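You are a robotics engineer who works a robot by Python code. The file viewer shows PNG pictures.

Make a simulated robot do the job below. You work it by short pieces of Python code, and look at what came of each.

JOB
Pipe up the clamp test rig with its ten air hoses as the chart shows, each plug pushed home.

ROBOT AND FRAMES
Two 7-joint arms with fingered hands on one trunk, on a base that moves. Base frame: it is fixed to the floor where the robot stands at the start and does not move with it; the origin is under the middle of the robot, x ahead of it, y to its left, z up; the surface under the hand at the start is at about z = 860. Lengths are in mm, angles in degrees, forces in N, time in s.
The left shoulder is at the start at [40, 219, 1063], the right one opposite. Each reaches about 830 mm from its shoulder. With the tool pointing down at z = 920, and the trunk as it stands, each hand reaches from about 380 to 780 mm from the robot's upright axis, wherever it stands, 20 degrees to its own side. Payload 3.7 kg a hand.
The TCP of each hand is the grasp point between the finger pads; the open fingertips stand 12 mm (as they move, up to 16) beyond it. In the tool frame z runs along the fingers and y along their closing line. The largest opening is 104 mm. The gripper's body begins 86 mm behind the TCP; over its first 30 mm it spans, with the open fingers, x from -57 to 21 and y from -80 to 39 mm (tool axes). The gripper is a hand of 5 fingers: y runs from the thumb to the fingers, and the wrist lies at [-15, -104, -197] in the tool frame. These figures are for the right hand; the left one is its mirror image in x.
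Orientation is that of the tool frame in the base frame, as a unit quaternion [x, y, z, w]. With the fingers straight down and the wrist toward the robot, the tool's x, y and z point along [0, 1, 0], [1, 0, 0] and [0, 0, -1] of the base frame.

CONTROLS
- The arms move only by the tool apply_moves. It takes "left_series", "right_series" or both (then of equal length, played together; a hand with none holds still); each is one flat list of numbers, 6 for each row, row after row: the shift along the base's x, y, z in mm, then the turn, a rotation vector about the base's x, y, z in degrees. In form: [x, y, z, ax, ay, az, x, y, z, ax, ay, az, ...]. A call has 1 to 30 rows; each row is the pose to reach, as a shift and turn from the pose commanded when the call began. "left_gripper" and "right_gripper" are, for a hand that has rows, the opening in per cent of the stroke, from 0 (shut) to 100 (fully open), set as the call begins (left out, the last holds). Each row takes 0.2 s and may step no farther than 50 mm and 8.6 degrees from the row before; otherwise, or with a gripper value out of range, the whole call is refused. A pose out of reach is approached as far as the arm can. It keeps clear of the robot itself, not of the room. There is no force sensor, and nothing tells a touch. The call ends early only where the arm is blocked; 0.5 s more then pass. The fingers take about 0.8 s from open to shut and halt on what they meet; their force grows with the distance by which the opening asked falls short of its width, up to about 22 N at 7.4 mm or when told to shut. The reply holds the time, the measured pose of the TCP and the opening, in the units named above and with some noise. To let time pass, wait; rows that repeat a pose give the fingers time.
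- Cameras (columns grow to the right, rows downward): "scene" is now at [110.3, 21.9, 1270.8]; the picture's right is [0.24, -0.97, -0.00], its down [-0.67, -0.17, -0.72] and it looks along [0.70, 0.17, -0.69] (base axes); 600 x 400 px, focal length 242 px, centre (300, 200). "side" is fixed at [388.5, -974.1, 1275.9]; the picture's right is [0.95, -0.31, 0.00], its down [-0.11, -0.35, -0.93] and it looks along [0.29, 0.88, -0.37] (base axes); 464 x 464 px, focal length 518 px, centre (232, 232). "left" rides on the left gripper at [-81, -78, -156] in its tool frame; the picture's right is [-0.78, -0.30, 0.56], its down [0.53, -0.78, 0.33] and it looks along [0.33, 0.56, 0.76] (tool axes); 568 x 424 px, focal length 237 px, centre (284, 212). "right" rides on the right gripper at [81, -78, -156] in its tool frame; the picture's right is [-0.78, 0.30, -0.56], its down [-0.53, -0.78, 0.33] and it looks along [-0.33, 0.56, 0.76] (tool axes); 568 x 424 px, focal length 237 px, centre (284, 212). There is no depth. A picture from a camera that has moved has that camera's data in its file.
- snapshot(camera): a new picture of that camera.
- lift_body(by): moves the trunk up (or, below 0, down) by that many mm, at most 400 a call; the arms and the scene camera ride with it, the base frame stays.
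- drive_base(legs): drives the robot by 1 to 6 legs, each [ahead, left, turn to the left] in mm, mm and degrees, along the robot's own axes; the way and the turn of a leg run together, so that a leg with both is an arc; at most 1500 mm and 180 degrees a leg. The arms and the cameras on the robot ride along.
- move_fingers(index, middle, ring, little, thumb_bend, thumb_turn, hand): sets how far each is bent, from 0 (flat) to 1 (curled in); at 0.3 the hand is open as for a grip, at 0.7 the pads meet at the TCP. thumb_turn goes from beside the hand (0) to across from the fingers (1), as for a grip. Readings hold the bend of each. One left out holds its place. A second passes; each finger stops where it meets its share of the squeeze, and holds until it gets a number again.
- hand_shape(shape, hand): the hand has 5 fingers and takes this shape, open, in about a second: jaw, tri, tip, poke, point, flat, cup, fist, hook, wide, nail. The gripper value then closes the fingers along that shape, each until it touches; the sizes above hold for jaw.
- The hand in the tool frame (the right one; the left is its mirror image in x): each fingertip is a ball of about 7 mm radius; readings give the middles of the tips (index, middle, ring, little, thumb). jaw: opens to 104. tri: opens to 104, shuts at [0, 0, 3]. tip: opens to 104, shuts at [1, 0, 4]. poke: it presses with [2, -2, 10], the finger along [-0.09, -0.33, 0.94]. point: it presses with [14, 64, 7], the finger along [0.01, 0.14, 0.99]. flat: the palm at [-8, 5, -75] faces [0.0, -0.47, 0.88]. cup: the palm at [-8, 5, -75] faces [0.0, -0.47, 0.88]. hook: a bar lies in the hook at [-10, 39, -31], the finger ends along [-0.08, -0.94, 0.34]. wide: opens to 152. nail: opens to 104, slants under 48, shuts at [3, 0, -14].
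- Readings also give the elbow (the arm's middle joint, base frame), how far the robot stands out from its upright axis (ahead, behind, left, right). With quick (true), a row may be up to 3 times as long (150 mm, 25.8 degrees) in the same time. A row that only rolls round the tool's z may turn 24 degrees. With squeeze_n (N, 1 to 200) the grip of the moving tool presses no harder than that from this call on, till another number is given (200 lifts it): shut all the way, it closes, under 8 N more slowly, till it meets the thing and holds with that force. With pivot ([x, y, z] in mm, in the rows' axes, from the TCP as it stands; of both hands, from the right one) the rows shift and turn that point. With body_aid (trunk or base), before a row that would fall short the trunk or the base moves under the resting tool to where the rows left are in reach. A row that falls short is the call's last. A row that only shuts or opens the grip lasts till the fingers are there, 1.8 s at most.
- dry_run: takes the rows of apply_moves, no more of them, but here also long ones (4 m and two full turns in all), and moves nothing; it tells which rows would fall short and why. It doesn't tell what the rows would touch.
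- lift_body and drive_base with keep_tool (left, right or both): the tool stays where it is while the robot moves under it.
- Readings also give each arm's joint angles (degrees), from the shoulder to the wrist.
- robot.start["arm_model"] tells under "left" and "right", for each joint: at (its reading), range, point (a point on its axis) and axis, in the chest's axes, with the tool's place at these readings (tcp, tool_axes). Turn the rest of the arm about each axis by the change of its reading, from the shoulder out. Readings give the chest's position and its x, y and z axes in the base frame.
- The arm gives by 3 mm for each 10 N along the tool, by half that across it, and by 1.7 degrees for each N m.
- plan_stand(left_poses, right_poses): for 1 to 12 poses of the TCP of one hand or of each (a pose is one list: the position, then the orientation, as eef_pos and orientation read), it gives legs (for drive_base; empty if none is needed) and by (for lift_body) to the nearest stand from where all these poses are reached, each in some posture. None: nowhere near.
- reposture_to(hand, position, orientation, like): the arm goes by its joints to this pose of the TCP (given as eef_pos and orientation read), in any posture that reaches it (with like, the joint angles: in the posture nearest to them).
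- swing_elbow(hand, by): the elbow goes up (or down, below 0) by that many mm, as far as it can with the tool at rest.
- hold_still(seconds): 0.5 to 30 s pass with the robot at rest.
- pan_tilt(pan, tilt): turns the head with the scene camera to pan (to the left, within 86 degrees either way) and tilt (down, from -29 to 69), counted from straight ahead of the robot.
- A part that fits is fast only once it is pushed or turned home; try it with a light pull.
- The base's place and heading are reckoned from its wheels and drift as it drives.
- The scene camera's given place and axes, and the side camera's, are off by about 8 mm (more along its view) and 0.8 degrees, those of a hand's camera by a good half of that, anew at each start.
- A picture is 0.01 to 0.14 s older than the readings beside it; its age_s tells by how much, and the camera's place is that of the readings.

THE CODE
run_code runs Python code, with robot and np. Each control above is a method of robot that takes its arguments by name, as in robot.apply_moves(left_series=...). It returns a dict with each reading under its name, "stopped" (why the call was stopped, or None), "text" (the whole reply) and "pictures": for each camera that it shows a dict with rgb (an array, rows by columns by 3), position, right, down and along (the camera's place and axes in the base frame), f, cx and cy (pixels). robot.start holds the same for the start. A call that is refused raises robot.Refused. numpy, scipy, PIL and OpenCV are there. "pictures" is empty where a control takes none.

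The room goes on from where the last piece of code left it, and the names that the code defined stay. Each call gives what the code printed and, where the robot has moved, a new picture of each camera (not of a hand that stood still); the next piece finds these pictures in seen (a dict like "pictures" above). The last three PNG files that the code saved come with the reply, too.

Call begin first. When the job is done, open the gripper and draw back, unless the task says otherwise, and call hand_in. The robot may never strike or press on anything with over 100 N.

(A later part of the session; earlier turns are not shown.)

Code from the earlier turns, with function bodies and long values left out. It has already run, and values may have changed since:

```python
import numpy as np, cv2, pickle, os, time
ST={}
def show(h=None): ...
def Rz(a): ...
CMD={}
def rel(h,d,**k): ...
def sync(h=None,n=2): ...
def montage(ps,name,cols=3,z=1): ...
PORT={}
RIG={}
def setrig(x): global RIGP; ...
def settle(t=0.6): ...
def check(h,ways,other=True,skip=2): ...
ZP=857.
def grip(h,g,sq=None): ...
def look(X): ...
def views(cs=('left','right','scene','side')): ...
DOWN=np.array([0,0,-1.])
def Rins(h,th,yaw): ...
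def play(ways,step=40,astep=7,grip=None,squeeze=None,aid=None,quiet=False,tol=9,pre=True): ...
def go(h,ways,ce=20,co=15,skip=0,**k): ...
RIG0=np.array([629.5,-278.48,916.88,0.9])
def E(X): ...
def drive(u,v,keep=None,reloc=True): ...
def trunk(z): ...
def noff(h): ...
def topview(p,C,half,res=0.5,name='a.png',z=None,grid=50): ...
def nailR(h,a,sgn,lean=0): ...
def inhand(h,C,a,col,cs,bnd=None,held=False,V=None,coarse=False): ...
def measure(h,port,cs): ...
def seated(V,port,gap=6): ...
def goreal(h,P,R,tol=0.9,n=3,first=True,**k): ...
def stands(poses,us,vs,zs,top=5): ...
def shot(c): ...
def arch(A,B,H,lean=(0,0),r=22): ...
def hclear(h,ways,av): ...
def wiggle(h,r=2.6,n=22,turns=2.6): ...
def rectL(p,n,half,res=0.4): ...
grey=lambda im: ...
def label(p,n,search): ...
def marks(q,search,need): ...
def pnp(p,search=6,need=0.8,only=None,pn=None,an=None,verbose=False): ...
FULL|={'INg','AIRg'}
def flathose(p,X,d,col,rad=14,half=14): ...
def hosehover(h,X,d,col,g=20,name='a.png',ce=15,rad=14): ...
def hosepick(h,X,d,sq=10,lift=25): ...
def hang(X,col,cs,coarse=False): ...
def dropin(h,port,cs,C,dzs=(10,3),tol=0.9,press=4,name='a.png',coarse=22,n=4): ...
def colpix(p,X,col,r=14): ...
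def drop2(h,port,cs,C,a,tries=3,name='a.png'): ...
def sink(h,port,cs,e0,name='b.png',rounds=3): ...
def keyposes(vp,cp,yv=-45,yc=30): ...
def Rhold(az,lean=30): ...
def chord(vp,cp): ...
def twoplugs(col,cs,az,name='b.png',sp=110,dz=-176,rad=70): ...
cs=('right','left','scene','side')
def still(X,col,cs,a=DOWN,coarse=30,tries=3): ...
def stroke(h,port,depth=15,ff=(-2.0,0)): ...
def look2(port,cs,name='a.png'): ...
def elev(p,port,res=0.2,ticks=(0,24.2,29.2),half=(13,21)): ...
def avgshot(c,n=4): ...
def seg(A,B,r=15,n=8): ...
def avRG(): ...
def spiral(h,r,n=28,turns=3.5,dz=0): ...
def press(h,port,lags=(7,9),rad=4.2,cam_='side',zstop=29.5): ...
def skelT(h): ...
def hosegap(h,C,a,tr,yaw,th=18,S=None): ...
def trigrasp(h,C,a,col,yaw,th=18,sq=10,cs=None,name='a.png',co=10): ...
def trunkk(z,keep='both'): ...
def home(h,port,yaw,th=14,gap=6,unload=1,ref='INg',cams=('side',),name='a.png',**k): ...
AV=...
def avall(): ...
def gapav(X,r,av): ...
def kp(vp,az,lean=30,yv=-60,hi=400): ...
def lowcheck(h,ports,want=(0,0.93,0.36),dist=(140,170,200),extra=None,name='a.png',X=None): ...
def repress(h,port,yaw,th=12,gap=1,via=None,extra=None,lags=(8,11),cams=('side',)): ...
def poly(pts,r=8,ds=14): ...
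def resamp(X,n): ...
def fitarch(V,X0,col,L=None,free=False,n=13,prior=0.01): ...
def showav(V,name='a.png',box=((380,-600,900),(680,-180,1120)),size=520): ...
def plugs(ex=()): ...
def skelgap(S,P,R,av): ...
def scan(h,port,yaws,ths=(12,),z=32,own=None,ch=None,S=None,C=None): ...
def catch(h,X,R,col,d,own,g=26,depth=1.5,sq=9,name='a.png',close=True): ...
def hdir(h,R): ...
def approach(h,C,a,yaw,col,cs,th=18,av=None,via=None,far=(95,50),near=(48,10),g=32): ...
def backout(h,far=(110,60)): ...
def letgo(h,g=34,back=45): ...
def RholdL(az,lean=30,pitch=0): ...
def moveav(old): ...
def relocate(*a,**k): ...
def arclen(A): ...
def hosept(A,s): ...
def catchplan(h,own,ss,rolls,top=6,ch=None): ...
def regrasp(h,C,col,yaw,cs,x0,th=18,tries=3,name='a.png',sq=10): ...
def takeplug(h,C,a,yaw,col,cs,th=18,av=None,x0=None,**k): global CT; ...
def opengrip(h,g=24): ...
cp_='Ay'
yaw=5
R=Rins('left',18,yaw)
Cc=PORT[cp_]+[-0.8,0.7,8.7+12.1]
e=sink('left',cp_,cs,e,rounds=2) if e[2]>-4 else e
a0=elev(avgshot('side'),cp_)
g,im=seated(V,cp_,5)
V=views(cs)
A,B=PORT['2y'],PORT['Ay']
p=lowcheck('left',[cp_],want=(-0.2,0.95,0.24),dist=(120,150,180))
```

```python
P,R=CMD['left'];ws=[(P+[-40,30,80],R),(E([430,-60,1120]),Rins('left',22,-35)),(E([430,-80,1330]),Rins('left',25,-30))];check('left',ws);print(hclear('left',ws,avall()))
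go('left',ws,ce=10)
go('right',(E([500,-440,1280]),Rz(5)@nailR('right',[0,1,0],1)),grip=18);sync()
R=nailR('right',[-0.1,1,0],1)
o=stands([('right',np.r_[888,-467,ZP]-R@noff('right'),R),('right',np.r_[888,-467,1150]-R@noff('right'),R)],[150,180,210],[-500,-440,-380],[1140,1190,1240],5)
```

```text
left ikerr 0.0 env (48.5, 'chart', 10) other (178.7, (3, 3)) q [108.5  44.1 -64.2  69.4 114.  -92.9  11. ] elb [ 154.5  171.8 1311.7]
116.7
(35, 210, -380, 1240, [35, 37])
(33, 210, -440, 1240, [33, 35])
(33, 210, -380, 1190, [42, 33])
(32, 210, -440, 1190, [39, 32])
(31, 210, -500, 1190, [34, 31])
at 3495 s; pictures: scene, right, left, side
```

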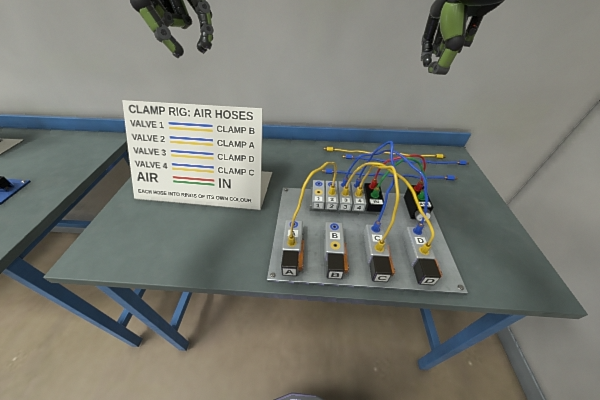

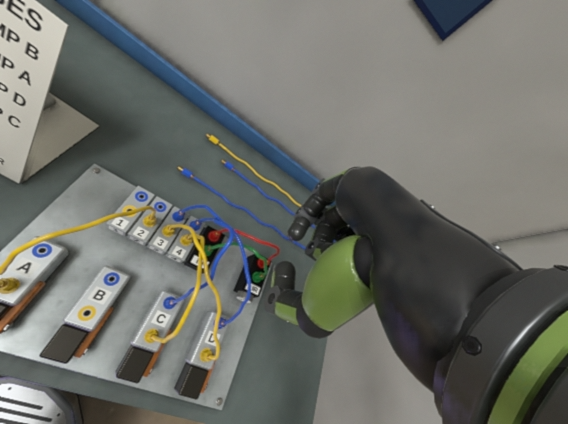

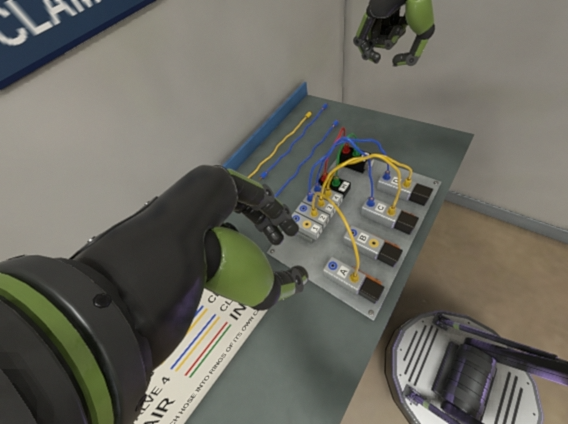

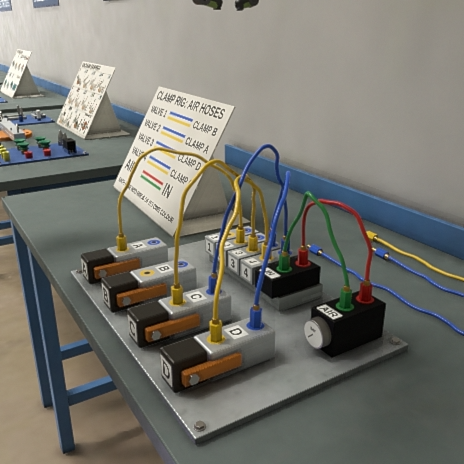

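```python
import inspect, glob, os
names=['drive','trunk','trunkk','go','go2','hosehover','hosepick','holdat','Rhold','RholdL','twoplugs','still','takeplug','overport','steer','sink','home','backout','lowcheck','elev','repress','letgo','fitarch','showav','scan','catchplan','catch','regrasp','opengrip','seated','planview','hclear','check','rp','topview','poly','arch','stands','kp','nailR','E','avall']
import re, ast
libs=sorted(glob.glob('/workdir/runs/start0/lib*.py'),key=lambda s:int(re.findall(r'lib(\d*)',s)[0] or 0))
SRC={}
for fn in libs:
    t=open(fn).read()
    try: tree=ast.parse(t)
    except Exception as e: print(fn,e); continue
    for n in tree.body:
        if isinstance(n,ast.FunctionDef):
            SRC[n.name]=ast.get_source_segment(t,n)
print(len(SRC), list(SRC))
def src(*ns):
    for n in ns: print(SRC.get(n,'# none '+n)); print()
src('drive','trunk','trunkk','go','go2','hosehover','hosepick','holdat','Rhold','RholdL','twoplugs','still')
```

```text
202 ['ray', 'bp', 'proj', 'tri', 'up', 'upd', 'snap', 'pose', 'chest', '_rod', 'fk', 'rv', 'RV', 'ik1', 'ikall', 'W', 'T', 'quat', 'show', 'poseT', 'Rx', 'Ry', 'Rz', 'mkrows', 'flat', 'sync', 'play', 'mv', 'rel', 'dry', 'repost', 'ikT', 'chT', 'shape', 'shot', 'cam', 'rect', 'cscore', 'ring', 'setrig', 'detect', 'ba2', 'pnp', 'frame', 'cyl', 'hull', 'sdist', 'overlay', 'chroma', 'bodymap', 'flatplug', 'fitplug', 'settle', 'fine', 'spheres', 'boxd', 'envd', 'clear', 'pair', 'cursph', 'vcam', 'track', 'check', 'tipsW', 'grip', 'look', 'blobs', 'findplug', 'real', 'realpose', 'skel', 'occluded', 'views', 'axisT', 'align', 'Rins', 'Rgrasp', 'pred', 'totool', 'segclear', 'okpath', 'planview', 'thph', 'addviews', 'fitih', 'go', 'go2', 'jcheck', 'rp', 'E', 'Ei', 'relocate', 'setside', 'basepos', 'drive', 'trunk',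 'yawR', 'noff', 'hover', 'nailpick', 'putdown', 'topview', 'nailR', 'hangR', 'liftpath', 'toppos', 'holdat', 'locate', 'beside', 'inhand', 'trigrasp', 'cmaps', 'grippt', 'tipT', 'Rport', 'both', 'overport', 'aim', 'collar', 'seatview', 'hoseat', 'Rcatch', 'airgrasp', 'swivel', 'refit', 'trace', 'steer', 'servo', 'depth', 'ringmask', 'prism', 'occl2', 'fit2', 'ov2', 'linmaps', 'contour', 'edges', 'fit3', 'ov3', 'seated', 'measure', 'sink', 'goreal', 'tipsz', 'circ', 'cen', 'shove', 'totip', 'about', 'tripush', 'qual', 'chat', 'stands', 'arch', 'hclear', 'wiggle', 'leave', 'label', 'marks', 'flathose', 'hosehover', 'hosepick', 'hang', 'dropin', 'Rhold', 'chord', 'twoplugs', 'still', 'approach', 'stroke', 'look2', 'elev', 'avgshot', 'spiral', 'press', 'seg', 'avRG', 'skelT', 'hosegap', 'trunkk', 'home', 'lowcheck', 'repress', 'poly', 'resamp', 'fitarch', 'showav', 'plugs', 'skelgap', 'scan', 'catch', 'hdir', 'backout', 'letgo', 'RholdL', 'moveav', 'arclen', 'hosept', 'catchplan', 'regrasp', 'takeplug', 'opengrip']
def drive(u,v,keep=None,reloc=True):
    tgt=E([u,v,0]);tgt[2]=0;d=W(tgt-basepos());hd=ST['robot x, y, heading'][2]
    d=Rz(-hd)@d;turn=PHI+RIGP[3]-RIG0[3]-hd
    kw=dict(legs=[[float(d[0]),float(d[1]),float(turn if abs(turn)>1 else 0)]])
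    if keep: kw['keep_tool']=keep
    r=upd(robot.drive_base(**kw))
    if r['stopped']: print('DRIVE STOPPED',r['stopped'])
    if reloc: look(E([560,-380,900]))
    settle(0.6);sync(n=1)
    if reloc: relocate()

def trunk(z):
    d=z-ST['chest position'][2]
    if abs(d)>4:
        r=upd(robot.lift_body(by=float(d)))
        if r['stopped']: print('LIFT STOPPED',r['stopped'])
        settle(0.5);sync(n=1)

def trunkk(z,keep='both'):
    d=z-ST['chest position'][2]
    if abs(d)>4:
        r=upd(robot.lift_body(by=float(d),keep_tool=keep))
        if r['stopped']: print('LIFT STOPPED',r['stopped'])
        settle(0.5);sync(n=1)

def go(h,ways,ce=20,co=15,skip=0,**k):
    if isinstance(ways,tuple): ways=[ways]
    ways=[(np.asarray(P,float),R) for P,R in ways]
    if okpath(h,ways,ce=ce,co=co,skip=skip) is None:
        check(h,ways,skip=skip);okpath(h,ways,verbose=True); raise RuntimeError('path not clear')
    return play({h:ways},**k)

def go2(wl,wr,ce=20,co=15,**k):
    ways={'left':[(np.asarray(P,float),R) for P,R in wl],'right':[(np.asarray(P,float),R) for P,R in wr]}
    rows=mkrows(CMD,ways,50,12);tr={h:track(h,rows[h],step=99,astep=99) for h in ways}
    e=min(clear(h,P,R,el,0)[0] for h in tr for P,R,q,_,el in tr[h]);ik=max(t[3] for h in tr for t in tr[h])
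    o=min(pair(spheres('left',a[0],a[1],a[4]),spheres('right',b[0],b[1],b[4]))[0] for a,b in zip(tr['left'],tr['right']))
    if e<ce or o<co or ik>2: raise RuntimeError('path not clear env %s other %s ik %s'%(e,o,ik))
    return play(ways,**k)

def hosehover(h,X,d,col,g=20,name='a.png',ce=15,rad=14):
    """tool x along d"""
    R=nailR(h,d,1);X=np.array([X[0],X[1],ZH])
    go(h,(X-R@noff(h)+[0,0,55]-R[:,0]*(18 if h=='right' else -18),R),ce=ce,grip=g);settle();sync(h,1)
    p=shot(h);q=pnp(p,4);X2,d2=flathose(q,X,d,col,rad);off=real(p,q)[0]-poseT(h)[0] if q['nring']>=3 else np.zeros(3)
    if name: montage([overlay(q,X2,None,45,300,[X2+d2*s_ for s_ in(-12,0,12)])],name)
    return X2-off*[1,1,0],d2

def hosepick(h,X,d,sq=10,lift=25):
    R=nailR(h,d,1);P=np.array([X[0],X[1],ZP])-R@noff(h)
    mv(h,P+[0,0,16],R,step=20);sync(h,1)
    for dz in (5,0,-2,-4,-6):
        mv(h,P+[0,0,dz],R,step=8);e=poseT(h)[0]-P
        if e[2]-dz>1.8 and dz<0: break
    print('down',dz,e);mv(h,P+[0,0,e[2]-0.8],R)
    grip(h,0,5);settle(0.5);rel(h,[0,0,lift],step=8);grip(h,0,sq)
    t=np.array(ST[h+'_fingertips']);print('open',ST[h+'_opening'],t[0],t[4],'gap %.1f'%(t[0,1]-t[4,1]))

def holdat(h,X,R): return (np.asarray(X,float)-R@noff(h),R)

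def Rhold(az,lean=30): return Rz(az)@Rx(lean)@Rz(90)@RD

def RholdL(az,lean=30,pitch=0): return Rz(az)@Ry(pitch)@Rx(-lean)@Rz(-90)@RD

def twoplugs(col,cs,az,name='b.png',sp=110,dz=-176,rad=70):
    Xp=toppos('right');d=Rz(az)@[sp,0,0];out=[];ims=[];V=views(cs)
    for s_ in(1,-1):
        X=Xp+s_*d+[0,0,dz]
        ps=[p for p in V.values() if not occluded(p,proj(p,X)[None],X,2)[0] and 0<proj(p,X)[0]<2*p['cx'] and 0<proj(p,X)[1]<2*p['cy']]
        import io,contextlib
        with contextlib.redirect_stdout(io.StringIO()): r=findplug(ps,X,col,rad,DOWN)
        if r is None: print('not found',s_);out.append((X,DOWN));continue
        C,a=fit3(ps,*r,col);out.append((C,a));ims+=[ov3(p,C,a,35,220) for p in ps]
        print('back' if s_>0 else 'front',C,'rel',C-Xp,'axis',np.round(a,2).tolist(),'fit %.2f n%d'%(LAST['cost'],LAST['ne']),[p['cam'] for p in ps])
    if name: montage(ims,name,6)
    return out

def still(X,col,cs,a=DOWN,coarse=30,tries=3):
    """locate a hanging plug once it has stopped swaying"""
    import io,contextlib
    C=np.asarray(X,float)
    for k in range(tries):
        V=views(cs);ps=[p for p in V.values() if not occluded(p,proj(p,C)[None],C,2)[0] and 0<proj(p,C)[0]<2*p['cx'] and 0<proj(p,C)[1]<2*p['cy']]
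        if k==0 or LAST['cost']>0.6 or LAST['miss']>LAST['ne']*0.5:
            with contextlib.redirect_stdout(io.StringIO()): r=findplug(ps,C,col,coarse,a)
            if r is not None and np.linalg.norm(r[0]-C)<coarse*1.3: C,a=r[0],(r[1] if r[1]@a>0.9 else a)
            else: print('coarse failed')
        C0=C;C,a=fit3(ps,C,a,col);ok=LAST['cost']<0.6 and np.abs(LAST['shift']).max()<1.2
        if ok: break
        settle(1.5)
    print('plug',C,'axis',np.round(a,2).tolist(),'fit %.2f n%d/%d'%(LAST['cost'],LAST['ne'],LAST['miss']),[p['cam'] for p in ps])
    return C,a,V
at 3495 s; pictures: none, as the robot has not moved
```

```python
src('takeplug','approach','trigrasp','regrasp','overport','steer','sink','home','backout')
```

```text
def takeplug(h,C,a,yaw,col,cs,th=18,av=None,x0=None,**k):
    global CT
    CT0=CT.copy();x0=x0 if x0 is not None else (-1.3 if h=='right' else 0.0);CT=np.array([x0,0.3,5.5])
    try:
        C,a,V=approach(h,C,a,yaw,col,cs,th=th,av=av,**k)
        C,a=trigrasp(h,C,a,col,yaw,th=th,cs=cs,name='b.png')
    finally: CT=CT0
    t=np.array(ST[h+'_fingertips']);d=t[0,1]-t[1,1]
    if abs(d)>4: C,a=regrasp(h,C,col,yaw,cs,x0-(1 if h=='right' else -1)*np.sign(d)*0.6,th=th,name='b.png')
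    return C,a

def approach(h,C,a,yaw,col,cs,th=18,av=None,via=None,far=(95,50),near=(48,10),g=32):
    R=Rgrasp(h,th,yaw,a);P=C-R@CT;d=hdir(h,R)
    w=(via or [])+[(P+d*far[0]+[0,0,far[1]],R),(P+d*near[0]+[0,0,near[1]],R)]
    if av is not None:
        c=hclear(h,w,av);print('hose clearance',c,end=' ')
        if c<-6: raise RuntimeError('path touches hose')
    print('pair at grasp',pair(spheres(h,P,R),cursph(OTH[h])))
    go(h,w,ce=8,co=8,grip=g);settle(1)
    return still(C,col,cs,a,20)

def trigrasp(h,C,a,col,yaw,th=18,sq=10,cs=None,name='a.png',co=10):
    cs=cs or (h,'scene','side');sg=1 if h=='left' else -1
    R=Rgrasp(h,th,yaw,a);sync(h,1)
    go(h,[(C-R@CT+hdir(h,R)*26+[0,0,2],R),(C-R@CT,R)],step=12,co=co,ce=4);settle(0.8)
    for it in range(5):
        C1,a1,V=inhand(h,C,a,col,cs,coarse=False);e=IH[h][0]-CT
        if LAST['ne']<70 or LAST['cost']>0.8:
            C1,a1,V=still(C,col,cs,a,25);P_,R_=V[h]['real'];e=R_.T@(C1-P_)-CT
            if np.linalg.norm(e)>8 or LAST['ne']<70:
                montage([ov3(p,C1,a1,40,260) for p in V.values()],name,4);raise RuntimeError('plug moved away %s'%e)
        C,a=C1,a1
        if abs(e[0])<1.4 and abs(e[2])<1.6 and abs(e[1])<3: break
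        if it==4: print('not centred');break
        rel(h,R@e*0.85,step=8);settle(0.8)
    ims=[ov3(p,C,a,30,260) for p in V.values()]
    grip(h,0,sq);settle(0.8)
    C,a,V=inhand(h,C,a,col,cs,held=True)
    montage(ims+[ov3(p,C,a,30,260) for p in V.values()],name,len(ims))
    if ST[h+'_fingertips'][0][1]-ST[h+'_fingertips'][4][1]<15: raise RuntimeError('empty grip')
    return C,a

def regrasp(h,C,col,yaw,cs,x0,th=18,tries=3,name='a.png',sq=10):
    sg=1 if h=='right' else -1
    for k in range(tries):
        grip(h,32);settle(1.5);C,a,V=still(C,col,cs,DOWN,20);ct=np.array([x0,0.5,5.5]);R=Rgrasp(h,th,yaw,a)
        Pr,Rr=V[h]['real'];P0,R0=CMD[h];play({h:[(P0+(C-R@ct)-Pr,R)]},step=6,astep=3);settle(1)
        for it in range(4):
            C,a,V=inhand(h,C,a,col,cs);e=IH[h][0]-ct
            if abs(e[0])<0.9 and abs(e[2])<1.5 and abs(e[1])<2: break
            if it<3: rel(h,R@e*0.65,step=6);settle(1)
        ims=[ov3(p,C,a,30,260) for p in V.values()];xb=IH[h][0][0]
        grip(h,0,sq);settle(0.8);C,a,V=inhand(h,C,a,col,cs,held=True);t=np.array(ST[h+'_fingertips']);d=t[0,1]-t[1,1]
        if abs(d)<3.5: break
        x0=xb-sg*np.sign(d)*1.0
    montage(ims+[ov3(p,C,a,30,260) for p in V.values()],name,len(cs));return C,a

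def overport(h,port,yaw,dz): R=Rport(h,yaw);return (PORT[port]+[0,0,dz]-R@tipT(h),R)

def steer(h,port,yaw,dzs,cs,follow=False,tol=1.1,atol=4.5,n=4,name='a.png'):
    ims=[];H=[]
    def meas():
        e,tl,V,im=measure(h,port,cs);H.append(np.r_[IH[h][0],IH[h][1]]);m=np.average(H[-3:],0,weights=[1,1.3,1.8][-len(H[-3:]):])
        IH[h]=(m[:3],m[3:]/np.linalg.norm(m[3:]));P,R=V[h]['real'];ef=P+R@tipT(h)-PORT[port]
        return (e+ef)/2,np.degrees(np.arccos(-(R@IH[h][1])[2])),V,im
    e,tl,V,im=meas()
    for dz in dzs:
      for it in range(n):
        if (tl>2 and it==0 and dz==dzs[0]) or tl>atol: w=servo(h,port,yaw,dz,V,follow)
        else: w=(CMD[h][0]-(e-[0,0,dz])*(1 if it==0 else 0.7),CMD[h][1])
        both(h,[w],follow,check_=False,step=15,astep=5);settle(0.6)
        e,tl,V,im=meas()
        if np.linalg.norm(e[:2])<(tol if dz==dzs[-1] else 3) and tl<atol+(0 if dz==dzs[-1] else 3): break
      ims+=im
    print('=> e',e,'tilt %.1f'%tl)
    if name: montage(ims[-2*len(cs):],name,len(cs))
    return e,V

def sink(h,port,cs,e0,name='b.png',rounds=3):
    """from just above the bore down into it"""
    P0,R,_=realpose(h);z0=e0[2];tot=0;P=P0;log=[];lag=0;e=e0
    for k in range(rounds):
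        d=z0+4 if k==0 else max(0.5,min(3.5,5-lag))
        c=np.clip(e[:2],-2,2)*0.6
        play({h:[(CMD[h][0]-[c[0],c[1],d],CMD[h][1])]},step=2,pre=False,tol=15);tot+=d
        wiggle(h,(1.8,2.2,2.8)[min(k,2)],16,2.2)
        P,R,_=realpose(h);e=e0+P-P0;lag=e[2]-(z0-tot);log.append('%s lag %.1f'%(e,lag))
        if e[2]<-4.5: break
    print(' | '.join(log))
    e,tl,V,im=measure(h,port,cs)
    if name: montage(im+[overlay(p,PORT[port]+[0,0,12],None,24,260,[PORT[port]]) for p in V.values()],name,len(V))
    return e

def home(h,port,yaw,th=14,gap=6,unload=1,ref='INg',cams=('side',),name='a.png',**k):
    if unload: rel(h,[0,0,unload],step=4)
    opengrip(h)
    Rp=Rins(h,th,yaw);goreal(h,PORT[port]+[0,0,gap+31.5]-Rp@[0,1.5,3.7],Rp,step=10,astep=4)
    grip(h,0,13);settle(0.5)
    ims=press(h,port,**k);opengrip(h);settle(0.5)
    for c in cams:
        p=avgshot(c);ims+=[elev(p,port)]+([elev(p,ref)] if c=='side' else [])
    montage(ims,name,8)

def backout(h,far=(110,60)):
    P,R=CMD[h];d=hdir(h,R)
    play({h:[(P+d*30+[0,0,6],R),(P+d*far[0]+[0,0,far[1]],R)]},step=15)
at 3495 s; pictures: none, as the robot has not moved
```

```python
src('lowcheck','elev','repress','letgo','fitarch','showav','scan','catchplan','catch','opengrip','seated','hclear','check','rp','stands','nailR','E')
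```

```text
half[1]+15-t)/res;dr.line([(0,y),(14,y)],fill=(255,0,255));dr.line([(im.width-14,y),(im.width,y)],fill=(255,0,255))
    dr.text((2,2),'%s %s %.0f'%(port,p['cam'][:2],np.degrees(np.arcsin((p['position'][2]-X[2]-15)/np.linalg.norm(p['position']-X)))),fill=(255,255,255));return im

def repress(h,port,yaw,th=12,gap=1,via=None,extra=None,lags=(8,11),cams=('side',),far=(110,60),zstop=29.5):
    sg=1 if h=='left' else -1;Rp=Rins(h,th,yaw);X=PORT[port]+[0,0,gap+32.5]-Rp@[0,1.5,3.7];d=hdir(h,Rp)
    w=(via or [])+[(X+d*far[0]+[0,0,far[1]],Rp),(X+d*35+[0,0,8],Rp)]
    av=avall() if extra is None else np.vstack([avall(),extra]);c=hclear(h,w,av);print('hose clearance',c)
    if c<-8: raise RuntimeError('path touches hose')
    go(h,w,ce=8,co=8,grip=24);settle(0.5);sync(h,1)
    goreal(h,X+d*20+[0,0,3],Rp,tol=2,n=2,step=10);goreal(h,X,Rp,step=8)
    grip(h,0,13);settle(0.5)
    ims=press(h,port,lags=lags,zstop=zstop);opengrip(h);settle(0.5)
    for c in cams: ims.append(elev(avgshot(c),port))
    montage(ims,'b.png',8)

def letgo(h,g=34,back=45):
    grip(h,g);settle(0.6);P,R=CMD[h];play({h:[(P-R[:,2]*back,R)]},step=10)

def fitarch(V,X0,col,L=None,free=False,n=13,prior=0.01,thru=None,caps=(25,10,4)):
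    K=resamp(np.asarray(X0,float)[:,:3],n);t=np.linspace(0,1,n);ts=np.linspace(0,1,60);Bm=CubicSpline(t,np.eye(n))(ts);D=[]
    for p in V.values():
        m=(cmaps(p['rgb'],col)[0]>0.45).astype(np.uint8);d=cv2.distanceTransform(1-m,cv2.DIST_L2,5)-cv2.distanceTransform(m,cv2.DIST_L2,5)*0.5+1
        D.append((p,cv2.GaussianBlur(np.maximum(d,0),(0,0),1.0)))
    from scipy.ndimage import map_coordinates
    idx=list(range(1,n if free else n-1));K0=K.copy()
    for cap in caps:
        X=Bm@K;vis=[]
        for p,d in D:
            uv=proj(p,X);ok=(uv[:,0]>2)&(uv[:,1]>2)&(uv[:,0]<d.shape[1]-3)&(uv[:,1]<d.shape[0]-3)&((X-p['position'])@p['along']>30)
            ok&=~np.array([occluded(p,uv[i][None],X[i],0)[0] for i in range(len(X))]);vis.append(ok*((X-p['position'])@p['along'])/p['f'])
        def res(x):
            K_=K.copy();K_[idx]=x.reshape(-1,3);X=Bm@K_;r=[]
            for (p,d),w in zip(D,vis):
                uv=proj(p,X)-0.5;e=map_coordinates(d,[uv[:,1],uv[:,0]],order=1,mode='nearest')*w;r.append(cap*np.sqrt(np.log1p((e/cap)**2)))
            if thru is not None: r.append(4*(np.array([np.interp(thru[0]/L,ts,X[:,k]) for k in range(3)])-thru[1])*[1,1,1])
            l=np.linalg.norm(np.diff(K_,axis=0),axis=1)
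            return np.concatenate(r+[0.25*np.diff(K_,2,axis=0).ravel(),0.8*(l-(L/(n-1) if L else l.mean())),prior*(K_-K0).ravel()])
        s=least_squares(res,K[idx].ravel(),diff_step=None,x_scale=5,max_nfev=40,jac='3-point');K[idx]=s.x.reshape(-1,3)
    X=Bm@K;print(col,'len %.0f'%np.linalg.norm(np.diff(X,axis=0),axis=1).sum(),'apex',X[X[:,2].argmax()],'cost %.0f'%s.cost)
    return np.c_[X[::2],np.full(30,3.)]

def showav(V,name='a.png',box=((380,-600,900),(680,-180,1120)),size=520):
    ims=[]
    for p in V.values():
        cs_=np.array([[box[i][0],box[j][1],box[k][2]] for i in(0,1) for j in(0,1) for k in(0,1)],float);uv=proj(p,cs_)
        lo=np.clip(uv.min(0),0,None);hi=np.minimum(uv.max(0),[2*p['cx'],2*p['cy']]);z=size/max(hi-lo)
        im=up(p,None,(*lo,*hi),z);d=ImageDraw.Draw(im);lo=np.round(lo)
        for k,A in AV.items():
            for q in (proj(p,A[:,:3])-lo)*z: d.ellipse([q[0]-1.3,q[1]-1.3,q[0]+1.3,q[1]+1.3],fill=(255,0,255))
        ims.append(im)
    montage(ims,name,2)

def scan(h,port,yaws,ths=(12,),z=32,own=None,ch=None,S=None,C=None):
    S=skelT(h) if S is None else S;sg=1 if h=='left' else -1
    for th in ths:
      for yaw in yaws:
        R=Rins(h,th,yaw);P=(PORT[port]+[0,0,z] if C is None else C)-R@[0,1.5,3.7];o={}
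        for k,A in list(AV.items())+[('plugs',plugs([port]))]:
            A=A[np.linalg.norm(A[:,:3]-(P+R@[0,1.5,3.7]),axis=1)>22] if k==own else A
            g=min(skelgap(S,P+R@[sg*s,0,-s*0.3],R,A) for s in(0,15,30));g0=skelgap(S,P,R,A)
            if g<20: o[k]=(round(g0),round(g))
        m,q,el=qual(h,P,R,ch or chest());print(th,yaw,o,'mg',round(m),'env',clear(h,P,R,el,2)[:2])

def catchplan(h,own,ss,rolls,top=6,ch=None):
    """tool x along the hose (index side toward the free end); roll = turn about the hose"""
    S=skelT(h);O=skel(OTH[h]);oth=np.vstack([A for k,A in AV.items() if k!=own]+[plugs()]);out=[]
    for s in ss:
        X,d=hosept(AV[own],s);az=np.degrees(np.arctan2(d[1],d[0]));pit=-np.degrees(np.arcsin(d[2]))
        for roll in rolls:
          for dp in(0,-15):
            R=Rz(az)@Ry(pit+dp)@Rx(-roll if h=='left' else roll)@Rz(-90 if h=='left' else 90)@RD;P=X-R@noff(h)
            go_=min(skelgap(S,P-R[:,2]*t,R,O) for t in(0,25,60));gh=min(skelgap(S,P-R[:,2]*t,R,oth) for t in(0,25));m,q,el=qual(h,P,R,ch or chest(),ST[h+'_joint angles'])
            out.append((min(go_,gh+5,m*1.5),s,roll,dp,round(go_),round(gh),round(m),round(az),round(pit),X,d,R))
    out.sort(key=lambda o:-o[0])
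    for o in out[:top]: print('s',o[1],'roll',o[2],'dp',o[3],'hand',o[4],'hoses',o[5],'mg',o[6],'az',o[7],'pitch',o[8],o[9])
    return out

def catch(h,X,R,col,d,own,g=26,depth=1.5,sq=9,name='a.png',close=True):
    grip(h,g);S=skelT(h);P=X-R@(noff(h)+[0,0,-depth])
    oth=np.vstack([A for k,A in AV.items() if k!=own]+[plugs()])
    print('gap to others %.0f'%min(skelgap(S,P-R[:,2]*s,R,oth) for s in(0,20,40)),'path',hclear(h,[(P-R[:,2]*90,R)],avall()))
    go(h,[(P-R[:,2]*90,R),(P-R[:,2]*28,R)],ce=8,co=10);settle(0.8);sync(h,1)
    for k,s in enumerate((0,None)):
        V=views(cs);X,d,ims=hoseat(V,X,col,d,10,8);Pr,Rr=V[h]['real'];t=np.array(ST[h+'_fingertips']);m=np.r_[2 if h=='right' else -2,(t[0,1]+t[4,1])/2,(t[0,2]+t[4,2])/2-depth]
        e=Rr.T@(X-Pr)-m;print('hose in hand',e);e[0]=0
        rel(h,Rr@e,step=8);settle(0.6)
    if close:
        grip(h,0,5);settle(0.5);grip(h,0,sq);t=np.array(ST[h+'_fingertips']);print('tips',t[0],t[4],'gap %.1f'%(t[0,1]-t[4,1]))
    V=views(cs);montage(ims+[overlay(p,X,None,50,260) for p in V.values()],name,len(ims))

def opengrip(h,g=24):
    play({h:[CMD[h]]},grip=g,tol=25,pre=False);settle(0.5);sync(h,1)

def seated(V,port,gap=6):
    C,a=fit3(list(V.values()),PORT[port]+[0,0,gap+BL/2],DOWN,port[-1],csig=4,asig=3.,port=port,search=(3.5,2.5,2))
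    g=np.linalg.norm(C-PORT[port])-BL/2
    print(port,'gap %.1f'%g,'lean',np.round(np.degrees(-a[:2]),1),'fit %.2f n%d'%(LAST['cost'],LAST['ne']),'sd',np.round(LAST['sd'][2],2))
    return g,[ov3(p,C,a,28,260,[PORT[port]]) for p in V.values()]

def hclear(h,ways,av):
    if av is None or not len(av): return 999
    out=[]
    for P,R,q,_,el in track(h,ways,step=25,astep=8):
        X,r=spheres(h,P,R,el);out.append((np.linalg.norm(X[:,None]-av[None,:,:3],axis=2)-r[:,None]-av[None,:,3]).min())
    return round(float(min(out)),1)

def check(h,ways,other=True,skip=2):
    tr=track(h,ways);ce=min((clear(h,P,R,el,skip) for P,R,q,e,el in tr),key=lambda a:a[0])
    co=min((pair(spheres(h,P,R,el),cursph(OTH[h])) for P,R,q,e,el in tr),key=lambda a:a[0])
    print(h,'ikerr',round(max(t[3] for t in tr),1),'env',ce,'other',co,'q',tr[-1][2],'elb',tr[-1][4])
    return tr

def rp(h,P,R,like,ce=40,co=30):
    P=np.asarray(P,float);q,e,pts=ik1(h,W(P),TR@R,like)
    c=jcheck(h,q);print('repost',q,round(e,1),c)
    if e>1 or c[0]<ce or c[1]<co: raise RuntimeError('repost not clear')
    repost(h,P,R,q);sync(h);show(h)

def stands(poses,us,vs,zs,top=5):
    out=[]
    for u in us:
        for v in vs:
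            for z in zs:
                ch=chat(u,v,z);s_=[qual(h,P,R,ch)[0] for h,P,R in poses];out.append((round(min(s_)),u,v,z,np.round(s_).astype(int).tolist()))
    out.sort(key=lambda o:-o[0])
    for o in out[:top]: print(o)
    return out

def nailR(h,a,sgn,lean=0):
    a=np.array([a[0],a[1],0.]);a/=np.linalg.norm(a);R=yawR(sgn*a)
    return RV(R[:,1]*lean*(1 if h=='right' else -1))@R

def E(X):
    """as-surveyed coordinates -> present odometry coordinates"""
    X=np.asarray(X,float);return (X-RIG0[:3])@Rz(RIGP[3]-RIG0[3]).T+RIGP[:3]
at 3495 s; pictures: none, as the robot has not moved
```

```python
src('lowcheck','elev','press','Rins','Rgrasp','Rport','hdir','planview','topview','poly','arch','flathose','measure','plugs','skelT','skelgap','qual','chat','both','servo')
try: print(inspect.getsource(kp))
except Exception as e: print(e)
```

```text
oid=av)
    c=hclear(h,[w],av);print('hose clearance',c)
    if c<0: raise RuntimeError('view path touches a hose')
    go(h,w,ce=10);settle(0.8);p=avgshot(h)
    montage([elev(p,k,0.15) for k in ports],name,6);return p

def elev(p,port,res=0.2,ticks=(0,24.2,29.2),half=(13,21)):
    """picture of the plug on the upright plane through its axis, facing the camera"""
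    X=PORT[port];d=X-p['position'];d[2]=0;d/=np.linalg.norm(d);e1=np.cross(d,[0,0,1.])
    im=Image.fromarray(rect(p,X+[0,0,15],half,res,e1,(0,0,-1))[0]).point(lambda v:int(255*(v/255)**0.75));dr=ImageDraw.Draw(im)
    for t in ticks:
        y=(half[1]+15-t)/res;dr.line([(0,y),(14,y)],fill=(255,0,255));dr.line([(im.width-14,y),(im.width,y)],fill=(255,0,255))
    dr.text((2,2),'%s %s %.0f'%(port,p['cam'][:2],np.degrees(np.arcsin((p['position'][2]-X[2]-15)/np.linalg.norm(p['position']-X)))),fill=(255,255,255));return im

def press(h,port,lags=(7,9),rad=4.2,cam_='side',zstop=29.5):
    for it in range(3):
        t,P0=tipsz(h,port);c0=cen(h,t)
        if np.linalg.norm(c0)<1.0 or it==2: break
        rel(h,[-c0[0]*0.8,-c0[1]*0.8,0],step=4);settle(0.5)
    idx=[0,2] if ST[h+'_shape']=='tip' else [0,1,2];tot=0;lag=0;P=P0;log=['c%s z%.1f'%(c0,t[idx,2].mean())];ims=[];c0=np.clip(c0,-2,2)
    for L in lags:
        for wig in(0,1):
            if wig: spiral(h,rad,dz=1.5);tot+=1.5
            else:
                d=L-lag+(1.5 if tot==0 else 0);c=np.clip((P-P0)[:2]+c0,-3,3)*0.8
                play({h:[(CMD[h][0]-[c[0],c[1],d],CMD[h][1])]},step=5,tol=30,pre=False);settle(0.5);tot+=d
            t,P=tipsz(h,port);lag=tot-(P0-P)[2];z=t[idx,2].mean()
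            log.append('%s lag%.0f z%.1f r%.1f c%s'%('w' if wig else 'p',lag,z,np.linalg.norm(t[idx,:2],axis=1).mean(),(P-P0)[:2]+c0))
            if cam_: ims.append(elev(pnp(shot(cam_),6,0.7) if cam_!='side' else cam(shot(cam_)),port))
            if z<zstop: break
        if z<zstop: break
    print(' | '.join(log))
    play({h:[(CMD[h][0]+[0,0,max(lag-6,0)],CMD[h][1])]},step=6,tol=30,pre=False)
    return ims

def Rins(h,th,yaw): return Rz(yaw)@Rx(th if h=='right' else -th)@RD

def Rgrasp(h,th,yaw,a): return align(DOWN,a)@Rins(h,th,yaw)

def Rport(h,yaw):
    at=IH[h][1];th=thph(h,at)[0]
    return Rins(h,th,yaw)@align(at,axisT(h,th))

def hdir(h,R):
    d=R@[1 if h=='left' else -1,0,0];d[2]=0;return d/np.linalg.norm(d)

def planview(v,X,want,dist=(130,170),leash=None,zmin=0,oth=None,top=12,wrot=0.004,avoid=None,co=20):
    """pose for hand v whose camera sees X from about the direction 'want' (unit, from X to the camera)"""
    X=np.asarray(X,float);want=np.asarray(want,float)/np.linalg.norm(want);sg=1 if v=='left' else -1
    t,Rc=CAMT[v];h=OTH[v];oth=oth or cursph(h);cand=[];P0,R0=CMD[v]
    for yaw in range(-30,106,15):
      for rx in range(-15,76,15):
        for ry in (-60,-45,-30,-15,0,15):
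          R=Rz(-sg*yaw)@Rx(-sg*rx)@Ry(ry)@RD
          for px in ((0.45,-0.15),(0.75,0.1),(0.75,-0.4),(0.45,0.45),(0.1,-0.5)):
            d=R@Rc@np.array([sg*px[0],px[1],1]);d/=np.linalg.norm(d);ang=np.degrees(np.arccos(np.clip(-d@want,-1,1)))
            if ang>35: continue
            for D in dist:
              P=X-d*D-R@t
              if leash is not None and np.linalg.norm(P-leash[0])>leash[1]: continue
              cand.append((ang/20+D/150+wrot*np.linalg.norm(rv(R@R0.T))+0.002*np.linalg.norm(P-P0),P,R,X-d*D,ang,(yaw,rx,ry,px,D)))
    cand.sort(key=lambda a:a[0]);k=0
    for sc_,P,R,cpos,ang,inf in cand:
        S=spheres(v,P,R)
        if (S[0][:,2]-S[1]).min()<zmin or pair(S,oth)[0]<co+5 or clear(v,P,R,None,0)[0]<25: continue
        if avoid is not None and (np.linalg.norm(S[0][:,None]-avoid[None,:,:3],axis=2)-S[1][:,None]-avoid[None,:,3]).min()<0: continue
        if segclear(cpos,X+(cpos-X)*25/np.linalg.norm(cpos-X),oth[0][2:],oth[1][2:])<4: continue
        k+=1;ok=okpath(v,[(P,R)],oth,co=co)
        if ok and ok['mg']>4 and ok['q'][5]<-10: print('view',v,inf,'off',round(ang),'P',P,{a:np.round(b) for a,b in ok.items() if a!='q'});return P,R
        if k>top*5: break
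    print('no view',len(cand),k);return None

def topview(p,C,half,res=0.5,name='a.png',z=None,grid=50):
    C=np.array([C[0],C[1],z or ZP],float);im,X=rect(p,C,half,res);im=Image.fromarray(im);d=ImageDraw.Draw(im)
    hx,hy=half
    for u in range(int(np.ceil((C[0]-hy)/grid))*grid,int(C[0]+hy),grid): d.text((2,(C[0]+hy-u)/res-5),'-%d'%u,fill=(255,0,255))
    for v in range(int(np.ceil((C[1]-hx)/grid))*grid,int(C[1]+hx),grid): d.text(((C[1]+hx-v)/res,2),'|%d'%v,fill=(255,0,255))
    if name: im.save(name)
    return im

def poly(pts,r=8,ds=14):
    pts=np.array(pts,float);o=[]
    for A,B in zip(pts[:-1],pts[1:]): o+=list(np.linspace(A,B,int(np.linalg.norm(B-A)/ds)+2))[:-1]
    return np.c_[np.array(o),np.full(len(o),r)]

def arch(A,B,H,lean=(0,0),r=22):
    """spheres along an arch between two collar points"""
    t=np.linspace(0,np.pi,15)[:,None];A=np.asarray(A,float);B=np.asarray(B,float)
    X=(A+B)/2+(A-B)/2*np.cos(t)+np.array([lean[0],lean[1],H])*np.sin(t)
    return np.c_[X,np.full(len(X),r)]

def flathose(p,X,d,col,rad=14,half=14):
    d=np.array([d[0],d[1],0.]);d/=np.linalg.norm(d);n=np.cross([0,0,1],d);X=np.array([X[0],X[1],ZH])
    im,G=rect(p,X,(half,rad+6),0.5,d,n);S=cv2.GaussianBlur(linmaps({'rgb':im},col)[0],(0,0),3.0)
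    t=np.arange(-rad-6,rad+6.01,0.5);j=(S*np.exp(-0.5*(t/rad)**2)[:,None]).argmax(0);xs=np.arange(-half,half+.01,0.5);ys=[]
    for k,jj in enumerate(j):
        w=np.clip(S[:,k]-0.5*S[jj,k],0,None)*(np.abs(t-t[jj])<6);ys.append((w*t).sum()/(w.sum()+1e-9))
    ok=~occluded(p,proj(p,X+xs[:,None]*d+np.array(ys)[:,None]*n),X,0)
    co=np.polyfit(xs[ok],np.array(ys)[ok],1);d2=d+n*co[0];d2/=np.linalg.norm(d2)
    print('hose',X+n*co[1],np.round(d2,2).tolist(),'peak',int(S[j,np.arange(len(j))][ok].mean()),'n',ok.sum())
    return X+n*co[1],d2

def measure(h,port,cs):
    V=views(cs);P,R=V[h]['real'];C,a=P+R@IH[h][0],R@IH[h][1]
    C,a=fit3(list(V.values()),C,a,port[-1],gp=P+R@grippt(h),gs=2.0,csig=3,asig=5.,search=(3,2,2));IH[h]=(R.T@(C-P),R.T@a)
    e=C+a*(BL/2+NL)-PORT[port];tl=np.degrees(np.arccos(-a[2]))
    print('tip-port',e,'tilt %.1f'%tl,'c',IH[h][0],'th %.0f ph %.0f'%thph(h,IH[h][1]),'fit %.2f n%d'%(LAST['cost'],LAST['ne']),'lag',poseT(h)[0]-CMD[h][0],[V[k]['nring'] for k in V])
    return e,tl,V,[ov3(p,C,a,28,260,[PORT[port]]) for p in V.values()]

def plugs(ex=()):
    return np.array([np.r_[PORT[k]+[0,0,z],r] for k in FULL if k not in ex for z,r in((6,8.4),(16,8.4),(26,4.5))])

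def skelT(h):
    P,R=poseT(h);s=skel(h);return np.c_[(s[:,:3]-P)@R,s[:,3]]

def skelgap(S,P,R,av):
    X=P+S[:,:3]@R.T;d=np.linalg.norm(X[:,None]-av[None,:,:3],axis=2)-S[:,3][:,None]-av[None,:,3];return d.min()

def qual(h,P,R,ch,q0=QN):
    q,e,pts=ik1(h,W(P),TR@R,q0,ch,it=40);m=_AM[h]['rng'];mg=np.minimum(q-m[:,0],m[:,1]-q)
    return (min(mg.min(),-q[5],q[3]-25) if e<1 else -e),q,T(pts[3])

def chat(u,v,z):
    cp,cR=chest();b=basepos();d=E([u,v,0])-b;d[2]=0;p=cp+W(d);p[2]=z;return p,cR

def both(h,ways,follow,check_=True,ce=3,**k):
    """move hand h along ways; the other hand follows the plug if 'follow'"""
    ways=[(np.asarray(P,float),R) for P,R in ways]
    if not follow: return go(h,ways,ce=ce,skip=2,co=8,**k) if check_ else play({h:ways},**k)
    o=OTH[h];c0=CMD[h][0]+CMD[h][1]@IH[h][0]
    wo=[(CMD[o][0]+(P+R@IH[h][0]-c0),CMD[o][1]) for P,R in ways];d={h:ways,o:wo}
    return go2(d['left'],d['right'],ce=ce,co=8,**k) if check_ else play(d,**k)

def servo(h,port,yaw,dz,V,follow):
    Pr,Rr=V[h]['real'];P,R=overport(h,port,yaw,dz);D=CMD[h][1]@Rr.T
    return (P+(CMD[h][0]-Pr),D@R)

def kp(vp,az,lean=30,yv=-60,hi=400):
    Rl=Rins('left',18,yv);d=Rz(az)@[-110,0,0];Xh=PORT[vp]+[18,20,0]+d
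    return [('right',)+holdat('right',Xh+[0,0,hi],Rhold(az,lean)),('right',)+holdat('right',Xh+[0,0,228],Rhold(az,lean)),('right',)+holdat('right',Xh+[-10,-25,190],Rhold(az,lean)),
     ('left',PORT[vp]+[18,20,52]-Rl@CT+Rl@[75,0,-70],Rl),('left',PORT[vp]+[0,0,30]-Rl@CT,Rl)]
at 3495 s; pictures: none, as the robot has not moved
```

```python
show('left');show('right');print(ST['chest position'],ST['robot x, y, heading'])
drive(190,-440);trunk(1200)
show('left');show('right')
look([850,-450,860]);settle(0.5);p=shot('scene');topview(p,[850,-450],(200,330),res=0.6,z=866)
print(RIGP-RIG0)
```

```text
left T [ 409.9  -32.2 1332.1] z [-0.21, -0.37, -0.9] y [0.87, -0.5, 0.0] open 24.3 q [108.5, 44.1, -63.9, 69.5, 114.1, -93.1, 11.3] elb [ 154.3  170.2 1314.9]
right T [ 515.5 -383.7 1282.4] z [0.0, -0.01, -1.0] y [1.0, 0.09, -0.0] open 19.5 q [142.0, 26.6, -125.8, 79.3, 109.8, -65.5, 44.1] elb [ 194.1 -601.5 1451.7]
[1.4, -285.2, 1228.6] [-1.7, -287.0, 19.0]
Traceback (most recent call last):
  File "code321", line 2, in <module>
    drive(190,-440);trunk(1200)
    ~~~~~^^^^^^^^^^
KeyError: 'drive'
at 3500 s; pictures: scene, right, left, side
```

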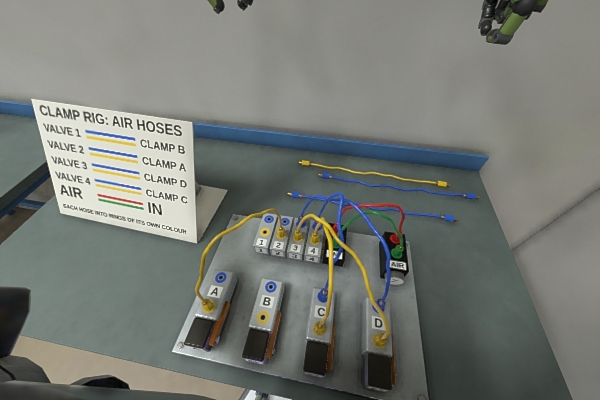

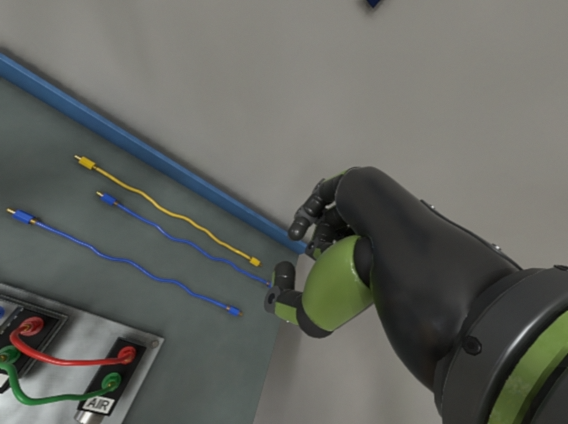

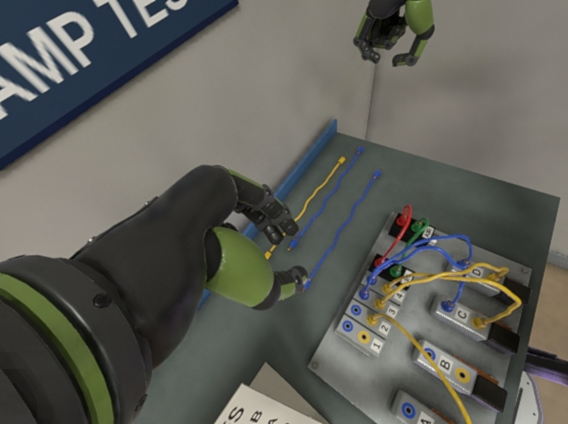

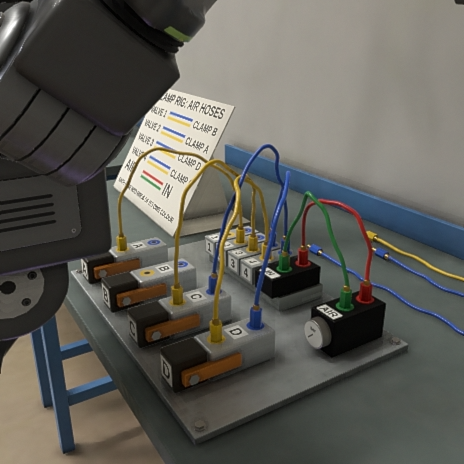

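```python
import traceback,sys
src('upd','relocate','look','basepos','settle','sync','shot','setside')
print({k:v for k,v in ST.items() if k in('robot x, y, heading','chest position','time')})
print(list(ST.keys()))
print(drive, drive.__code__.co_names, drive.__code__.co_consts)
```

```text
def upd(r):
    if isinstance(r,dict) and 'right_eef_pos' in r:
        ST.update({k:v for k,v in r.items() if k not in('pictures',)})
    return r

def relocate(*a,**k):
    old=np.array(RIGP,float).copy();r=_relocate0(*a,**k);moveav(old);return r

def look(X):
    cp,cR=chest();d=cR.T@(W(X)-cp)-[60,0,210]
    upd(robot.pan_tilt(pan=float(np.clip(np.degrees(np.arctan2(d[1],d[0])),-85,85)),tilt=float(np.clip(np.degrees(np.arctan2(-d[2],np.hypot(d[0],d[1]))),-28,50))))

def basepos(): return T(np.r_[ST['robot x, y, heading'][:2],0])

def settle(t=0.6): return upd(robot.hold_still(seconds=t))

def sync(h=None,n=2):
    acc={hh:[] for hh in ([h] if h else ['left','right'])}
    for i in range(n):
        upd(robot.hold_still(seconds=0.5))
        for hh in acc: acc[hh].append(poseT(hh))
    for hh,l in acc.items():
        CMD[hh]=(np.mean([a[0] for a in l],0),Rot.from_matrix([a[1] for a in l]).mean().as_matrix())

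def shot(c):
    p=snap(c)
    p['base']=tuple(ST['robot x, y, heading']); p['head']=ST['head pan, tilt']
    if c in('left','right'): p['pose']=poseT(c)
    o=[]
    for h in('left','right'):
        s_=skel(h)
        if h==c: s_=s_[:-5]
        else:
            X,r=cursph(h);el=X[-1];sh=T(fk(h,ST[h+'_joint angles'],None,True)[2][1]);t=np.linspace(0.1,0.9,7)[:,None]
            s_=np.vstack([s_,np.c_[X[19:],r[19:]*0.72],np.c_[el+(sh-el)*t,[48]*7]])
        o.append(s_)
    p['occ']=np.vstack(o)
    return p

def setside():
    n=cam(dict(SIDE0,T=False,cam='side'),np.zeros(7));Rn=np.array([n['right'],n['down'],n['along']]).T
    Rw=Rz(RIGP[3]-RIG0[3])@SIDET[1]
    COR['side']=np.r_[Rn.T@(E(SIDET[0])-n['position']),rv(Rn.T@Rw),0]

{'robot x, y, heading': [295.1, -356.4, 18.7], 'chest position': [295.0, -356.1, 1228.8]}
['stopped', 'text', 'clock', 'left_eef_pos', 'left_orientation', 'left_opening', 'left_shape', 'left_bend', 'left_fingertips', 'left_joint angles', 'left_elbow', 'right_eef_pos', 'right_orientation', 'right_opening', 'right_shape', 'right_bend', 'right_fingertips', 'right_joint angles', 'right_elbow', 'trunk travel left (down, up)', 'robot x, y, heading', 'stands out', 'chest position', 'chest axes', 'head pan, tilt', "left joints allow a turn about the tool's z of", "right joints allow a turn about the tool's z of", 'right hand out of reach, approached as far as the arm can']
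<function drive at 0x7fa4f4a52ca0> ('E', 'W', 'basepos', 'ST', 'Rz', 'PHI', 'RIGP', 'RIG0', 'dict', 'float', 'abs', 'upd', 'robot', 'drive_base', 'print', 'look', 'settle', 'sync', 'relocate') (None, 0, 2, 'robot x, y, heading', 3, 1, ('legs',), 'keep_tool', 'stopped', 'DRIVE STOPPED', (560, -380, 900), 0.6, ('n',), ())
at 3500 s; pictures: none, as the robot has not moved
```

```python
import dis
for fn_ in libs:
    for l_ in open(fn_).read().split('\n'):
        if re.search(r'\bnames\b',l_): print(os.path.basename(fn_),l_[:200])
# globals used by helper functions that I may have overwritten
mine={'names','n','f','t','fn','tree','libs','SRC','src','e','re','ast','glob','os','time','inspect','sys','traceback','dis'}
def gl(c):
    s=set(i.argval for i in dis.get_instructions(c) if i.opname=='LOAD_GLOBAL')
    for k in c.co_consts:
        if hasattr(k,'co_code'): s|=gl(k)
    return s
for k_,v_ in list(globals().items()):
    if inspect.isfunction(v_) and v_.__globals__ is globals():
        u_=gl(v_.__code__)&mine
        if u_: print(k_,u_)
```

```text
lib6.py names=list(RIG)
lib6.py     for n in names: PORT[n]=RIGP[:3]+Rz(RIGP[3])@RIG[n]
lib6.py         for n in (only or names):
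lib6.py     L=np.array([RIG[n] for n in names])
lib6.py             res.append((proj(cam(p,c),X[[names.index(obs[j][1]) for j in idx[k]]])-np.array([obs[j][2] for j in idx[k]])).ravel()/0.06)
lib47.py     ob=detect([q],search,need,[n for n in names if n not in FULL] or ['1b']);X=[PORT[o[1]] for o in ob];U=[o[2] for o in ob];w=[1.]*len(ob)
detect {'names'}
ba {'names'}
setrig {'names'}
ba2 {'names'}
src {'SRC'}
marks {'names'}
gl {'dis'}
at 3500 s; pictures: none, as the robot has not moved
```

```python
names=list(RIG);print(names)
relocate();print(RIGP-RIG0)
trunk(1200)
show('left');show('right')
look([850,-450,860]);settle(0.5);p=shot('scene');topview(p,[850,-450],(330,160),res=0.6,z=866)
print(ST['chest position'],ST['trunk travel left (down, up)'])
```

```text
['1b', '1y', '2b', '2y', '3b', '3y', '4b', '4y', 'INr', 'INg', 'AIRr', 'AIRg', 'Ab', 'Ay', 'Bb', 'By', 'Cb', 'Cy', 'Db', 'Dy']
rig at [-3.22, 71.97, 0.0, 5.84] marks 13 rms 0.08 base [ 187.9 -443.3    0. ]
[-3.2 72.   0.   5.8]
left T [ 682.2 -172.2 1302.9] z [-0.21, -0.37, -0.9] y [0.87, -0.5, -0.0] open 24.3 q [108.4, 44.1, -64.0, 69.6, 114.1, -92.9, 11.3] elb [ 423.7   30.7 1284.1]
right T [ 786.3 -523.2 1254. ] z [0.0, -0.01, -1.0] y [1.0, 0.09, 0.0] open 19.5 q [141.8, 26.6, -125.7, 79.2, 109.6, -65.5, 44.1] elb [ 459.1 -739.1 1419.7]
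[296.5, -356.2, 1201.0] [-437.0, 34.0]
at 3503 s; pictures: scene, right, left, side, a.png
```

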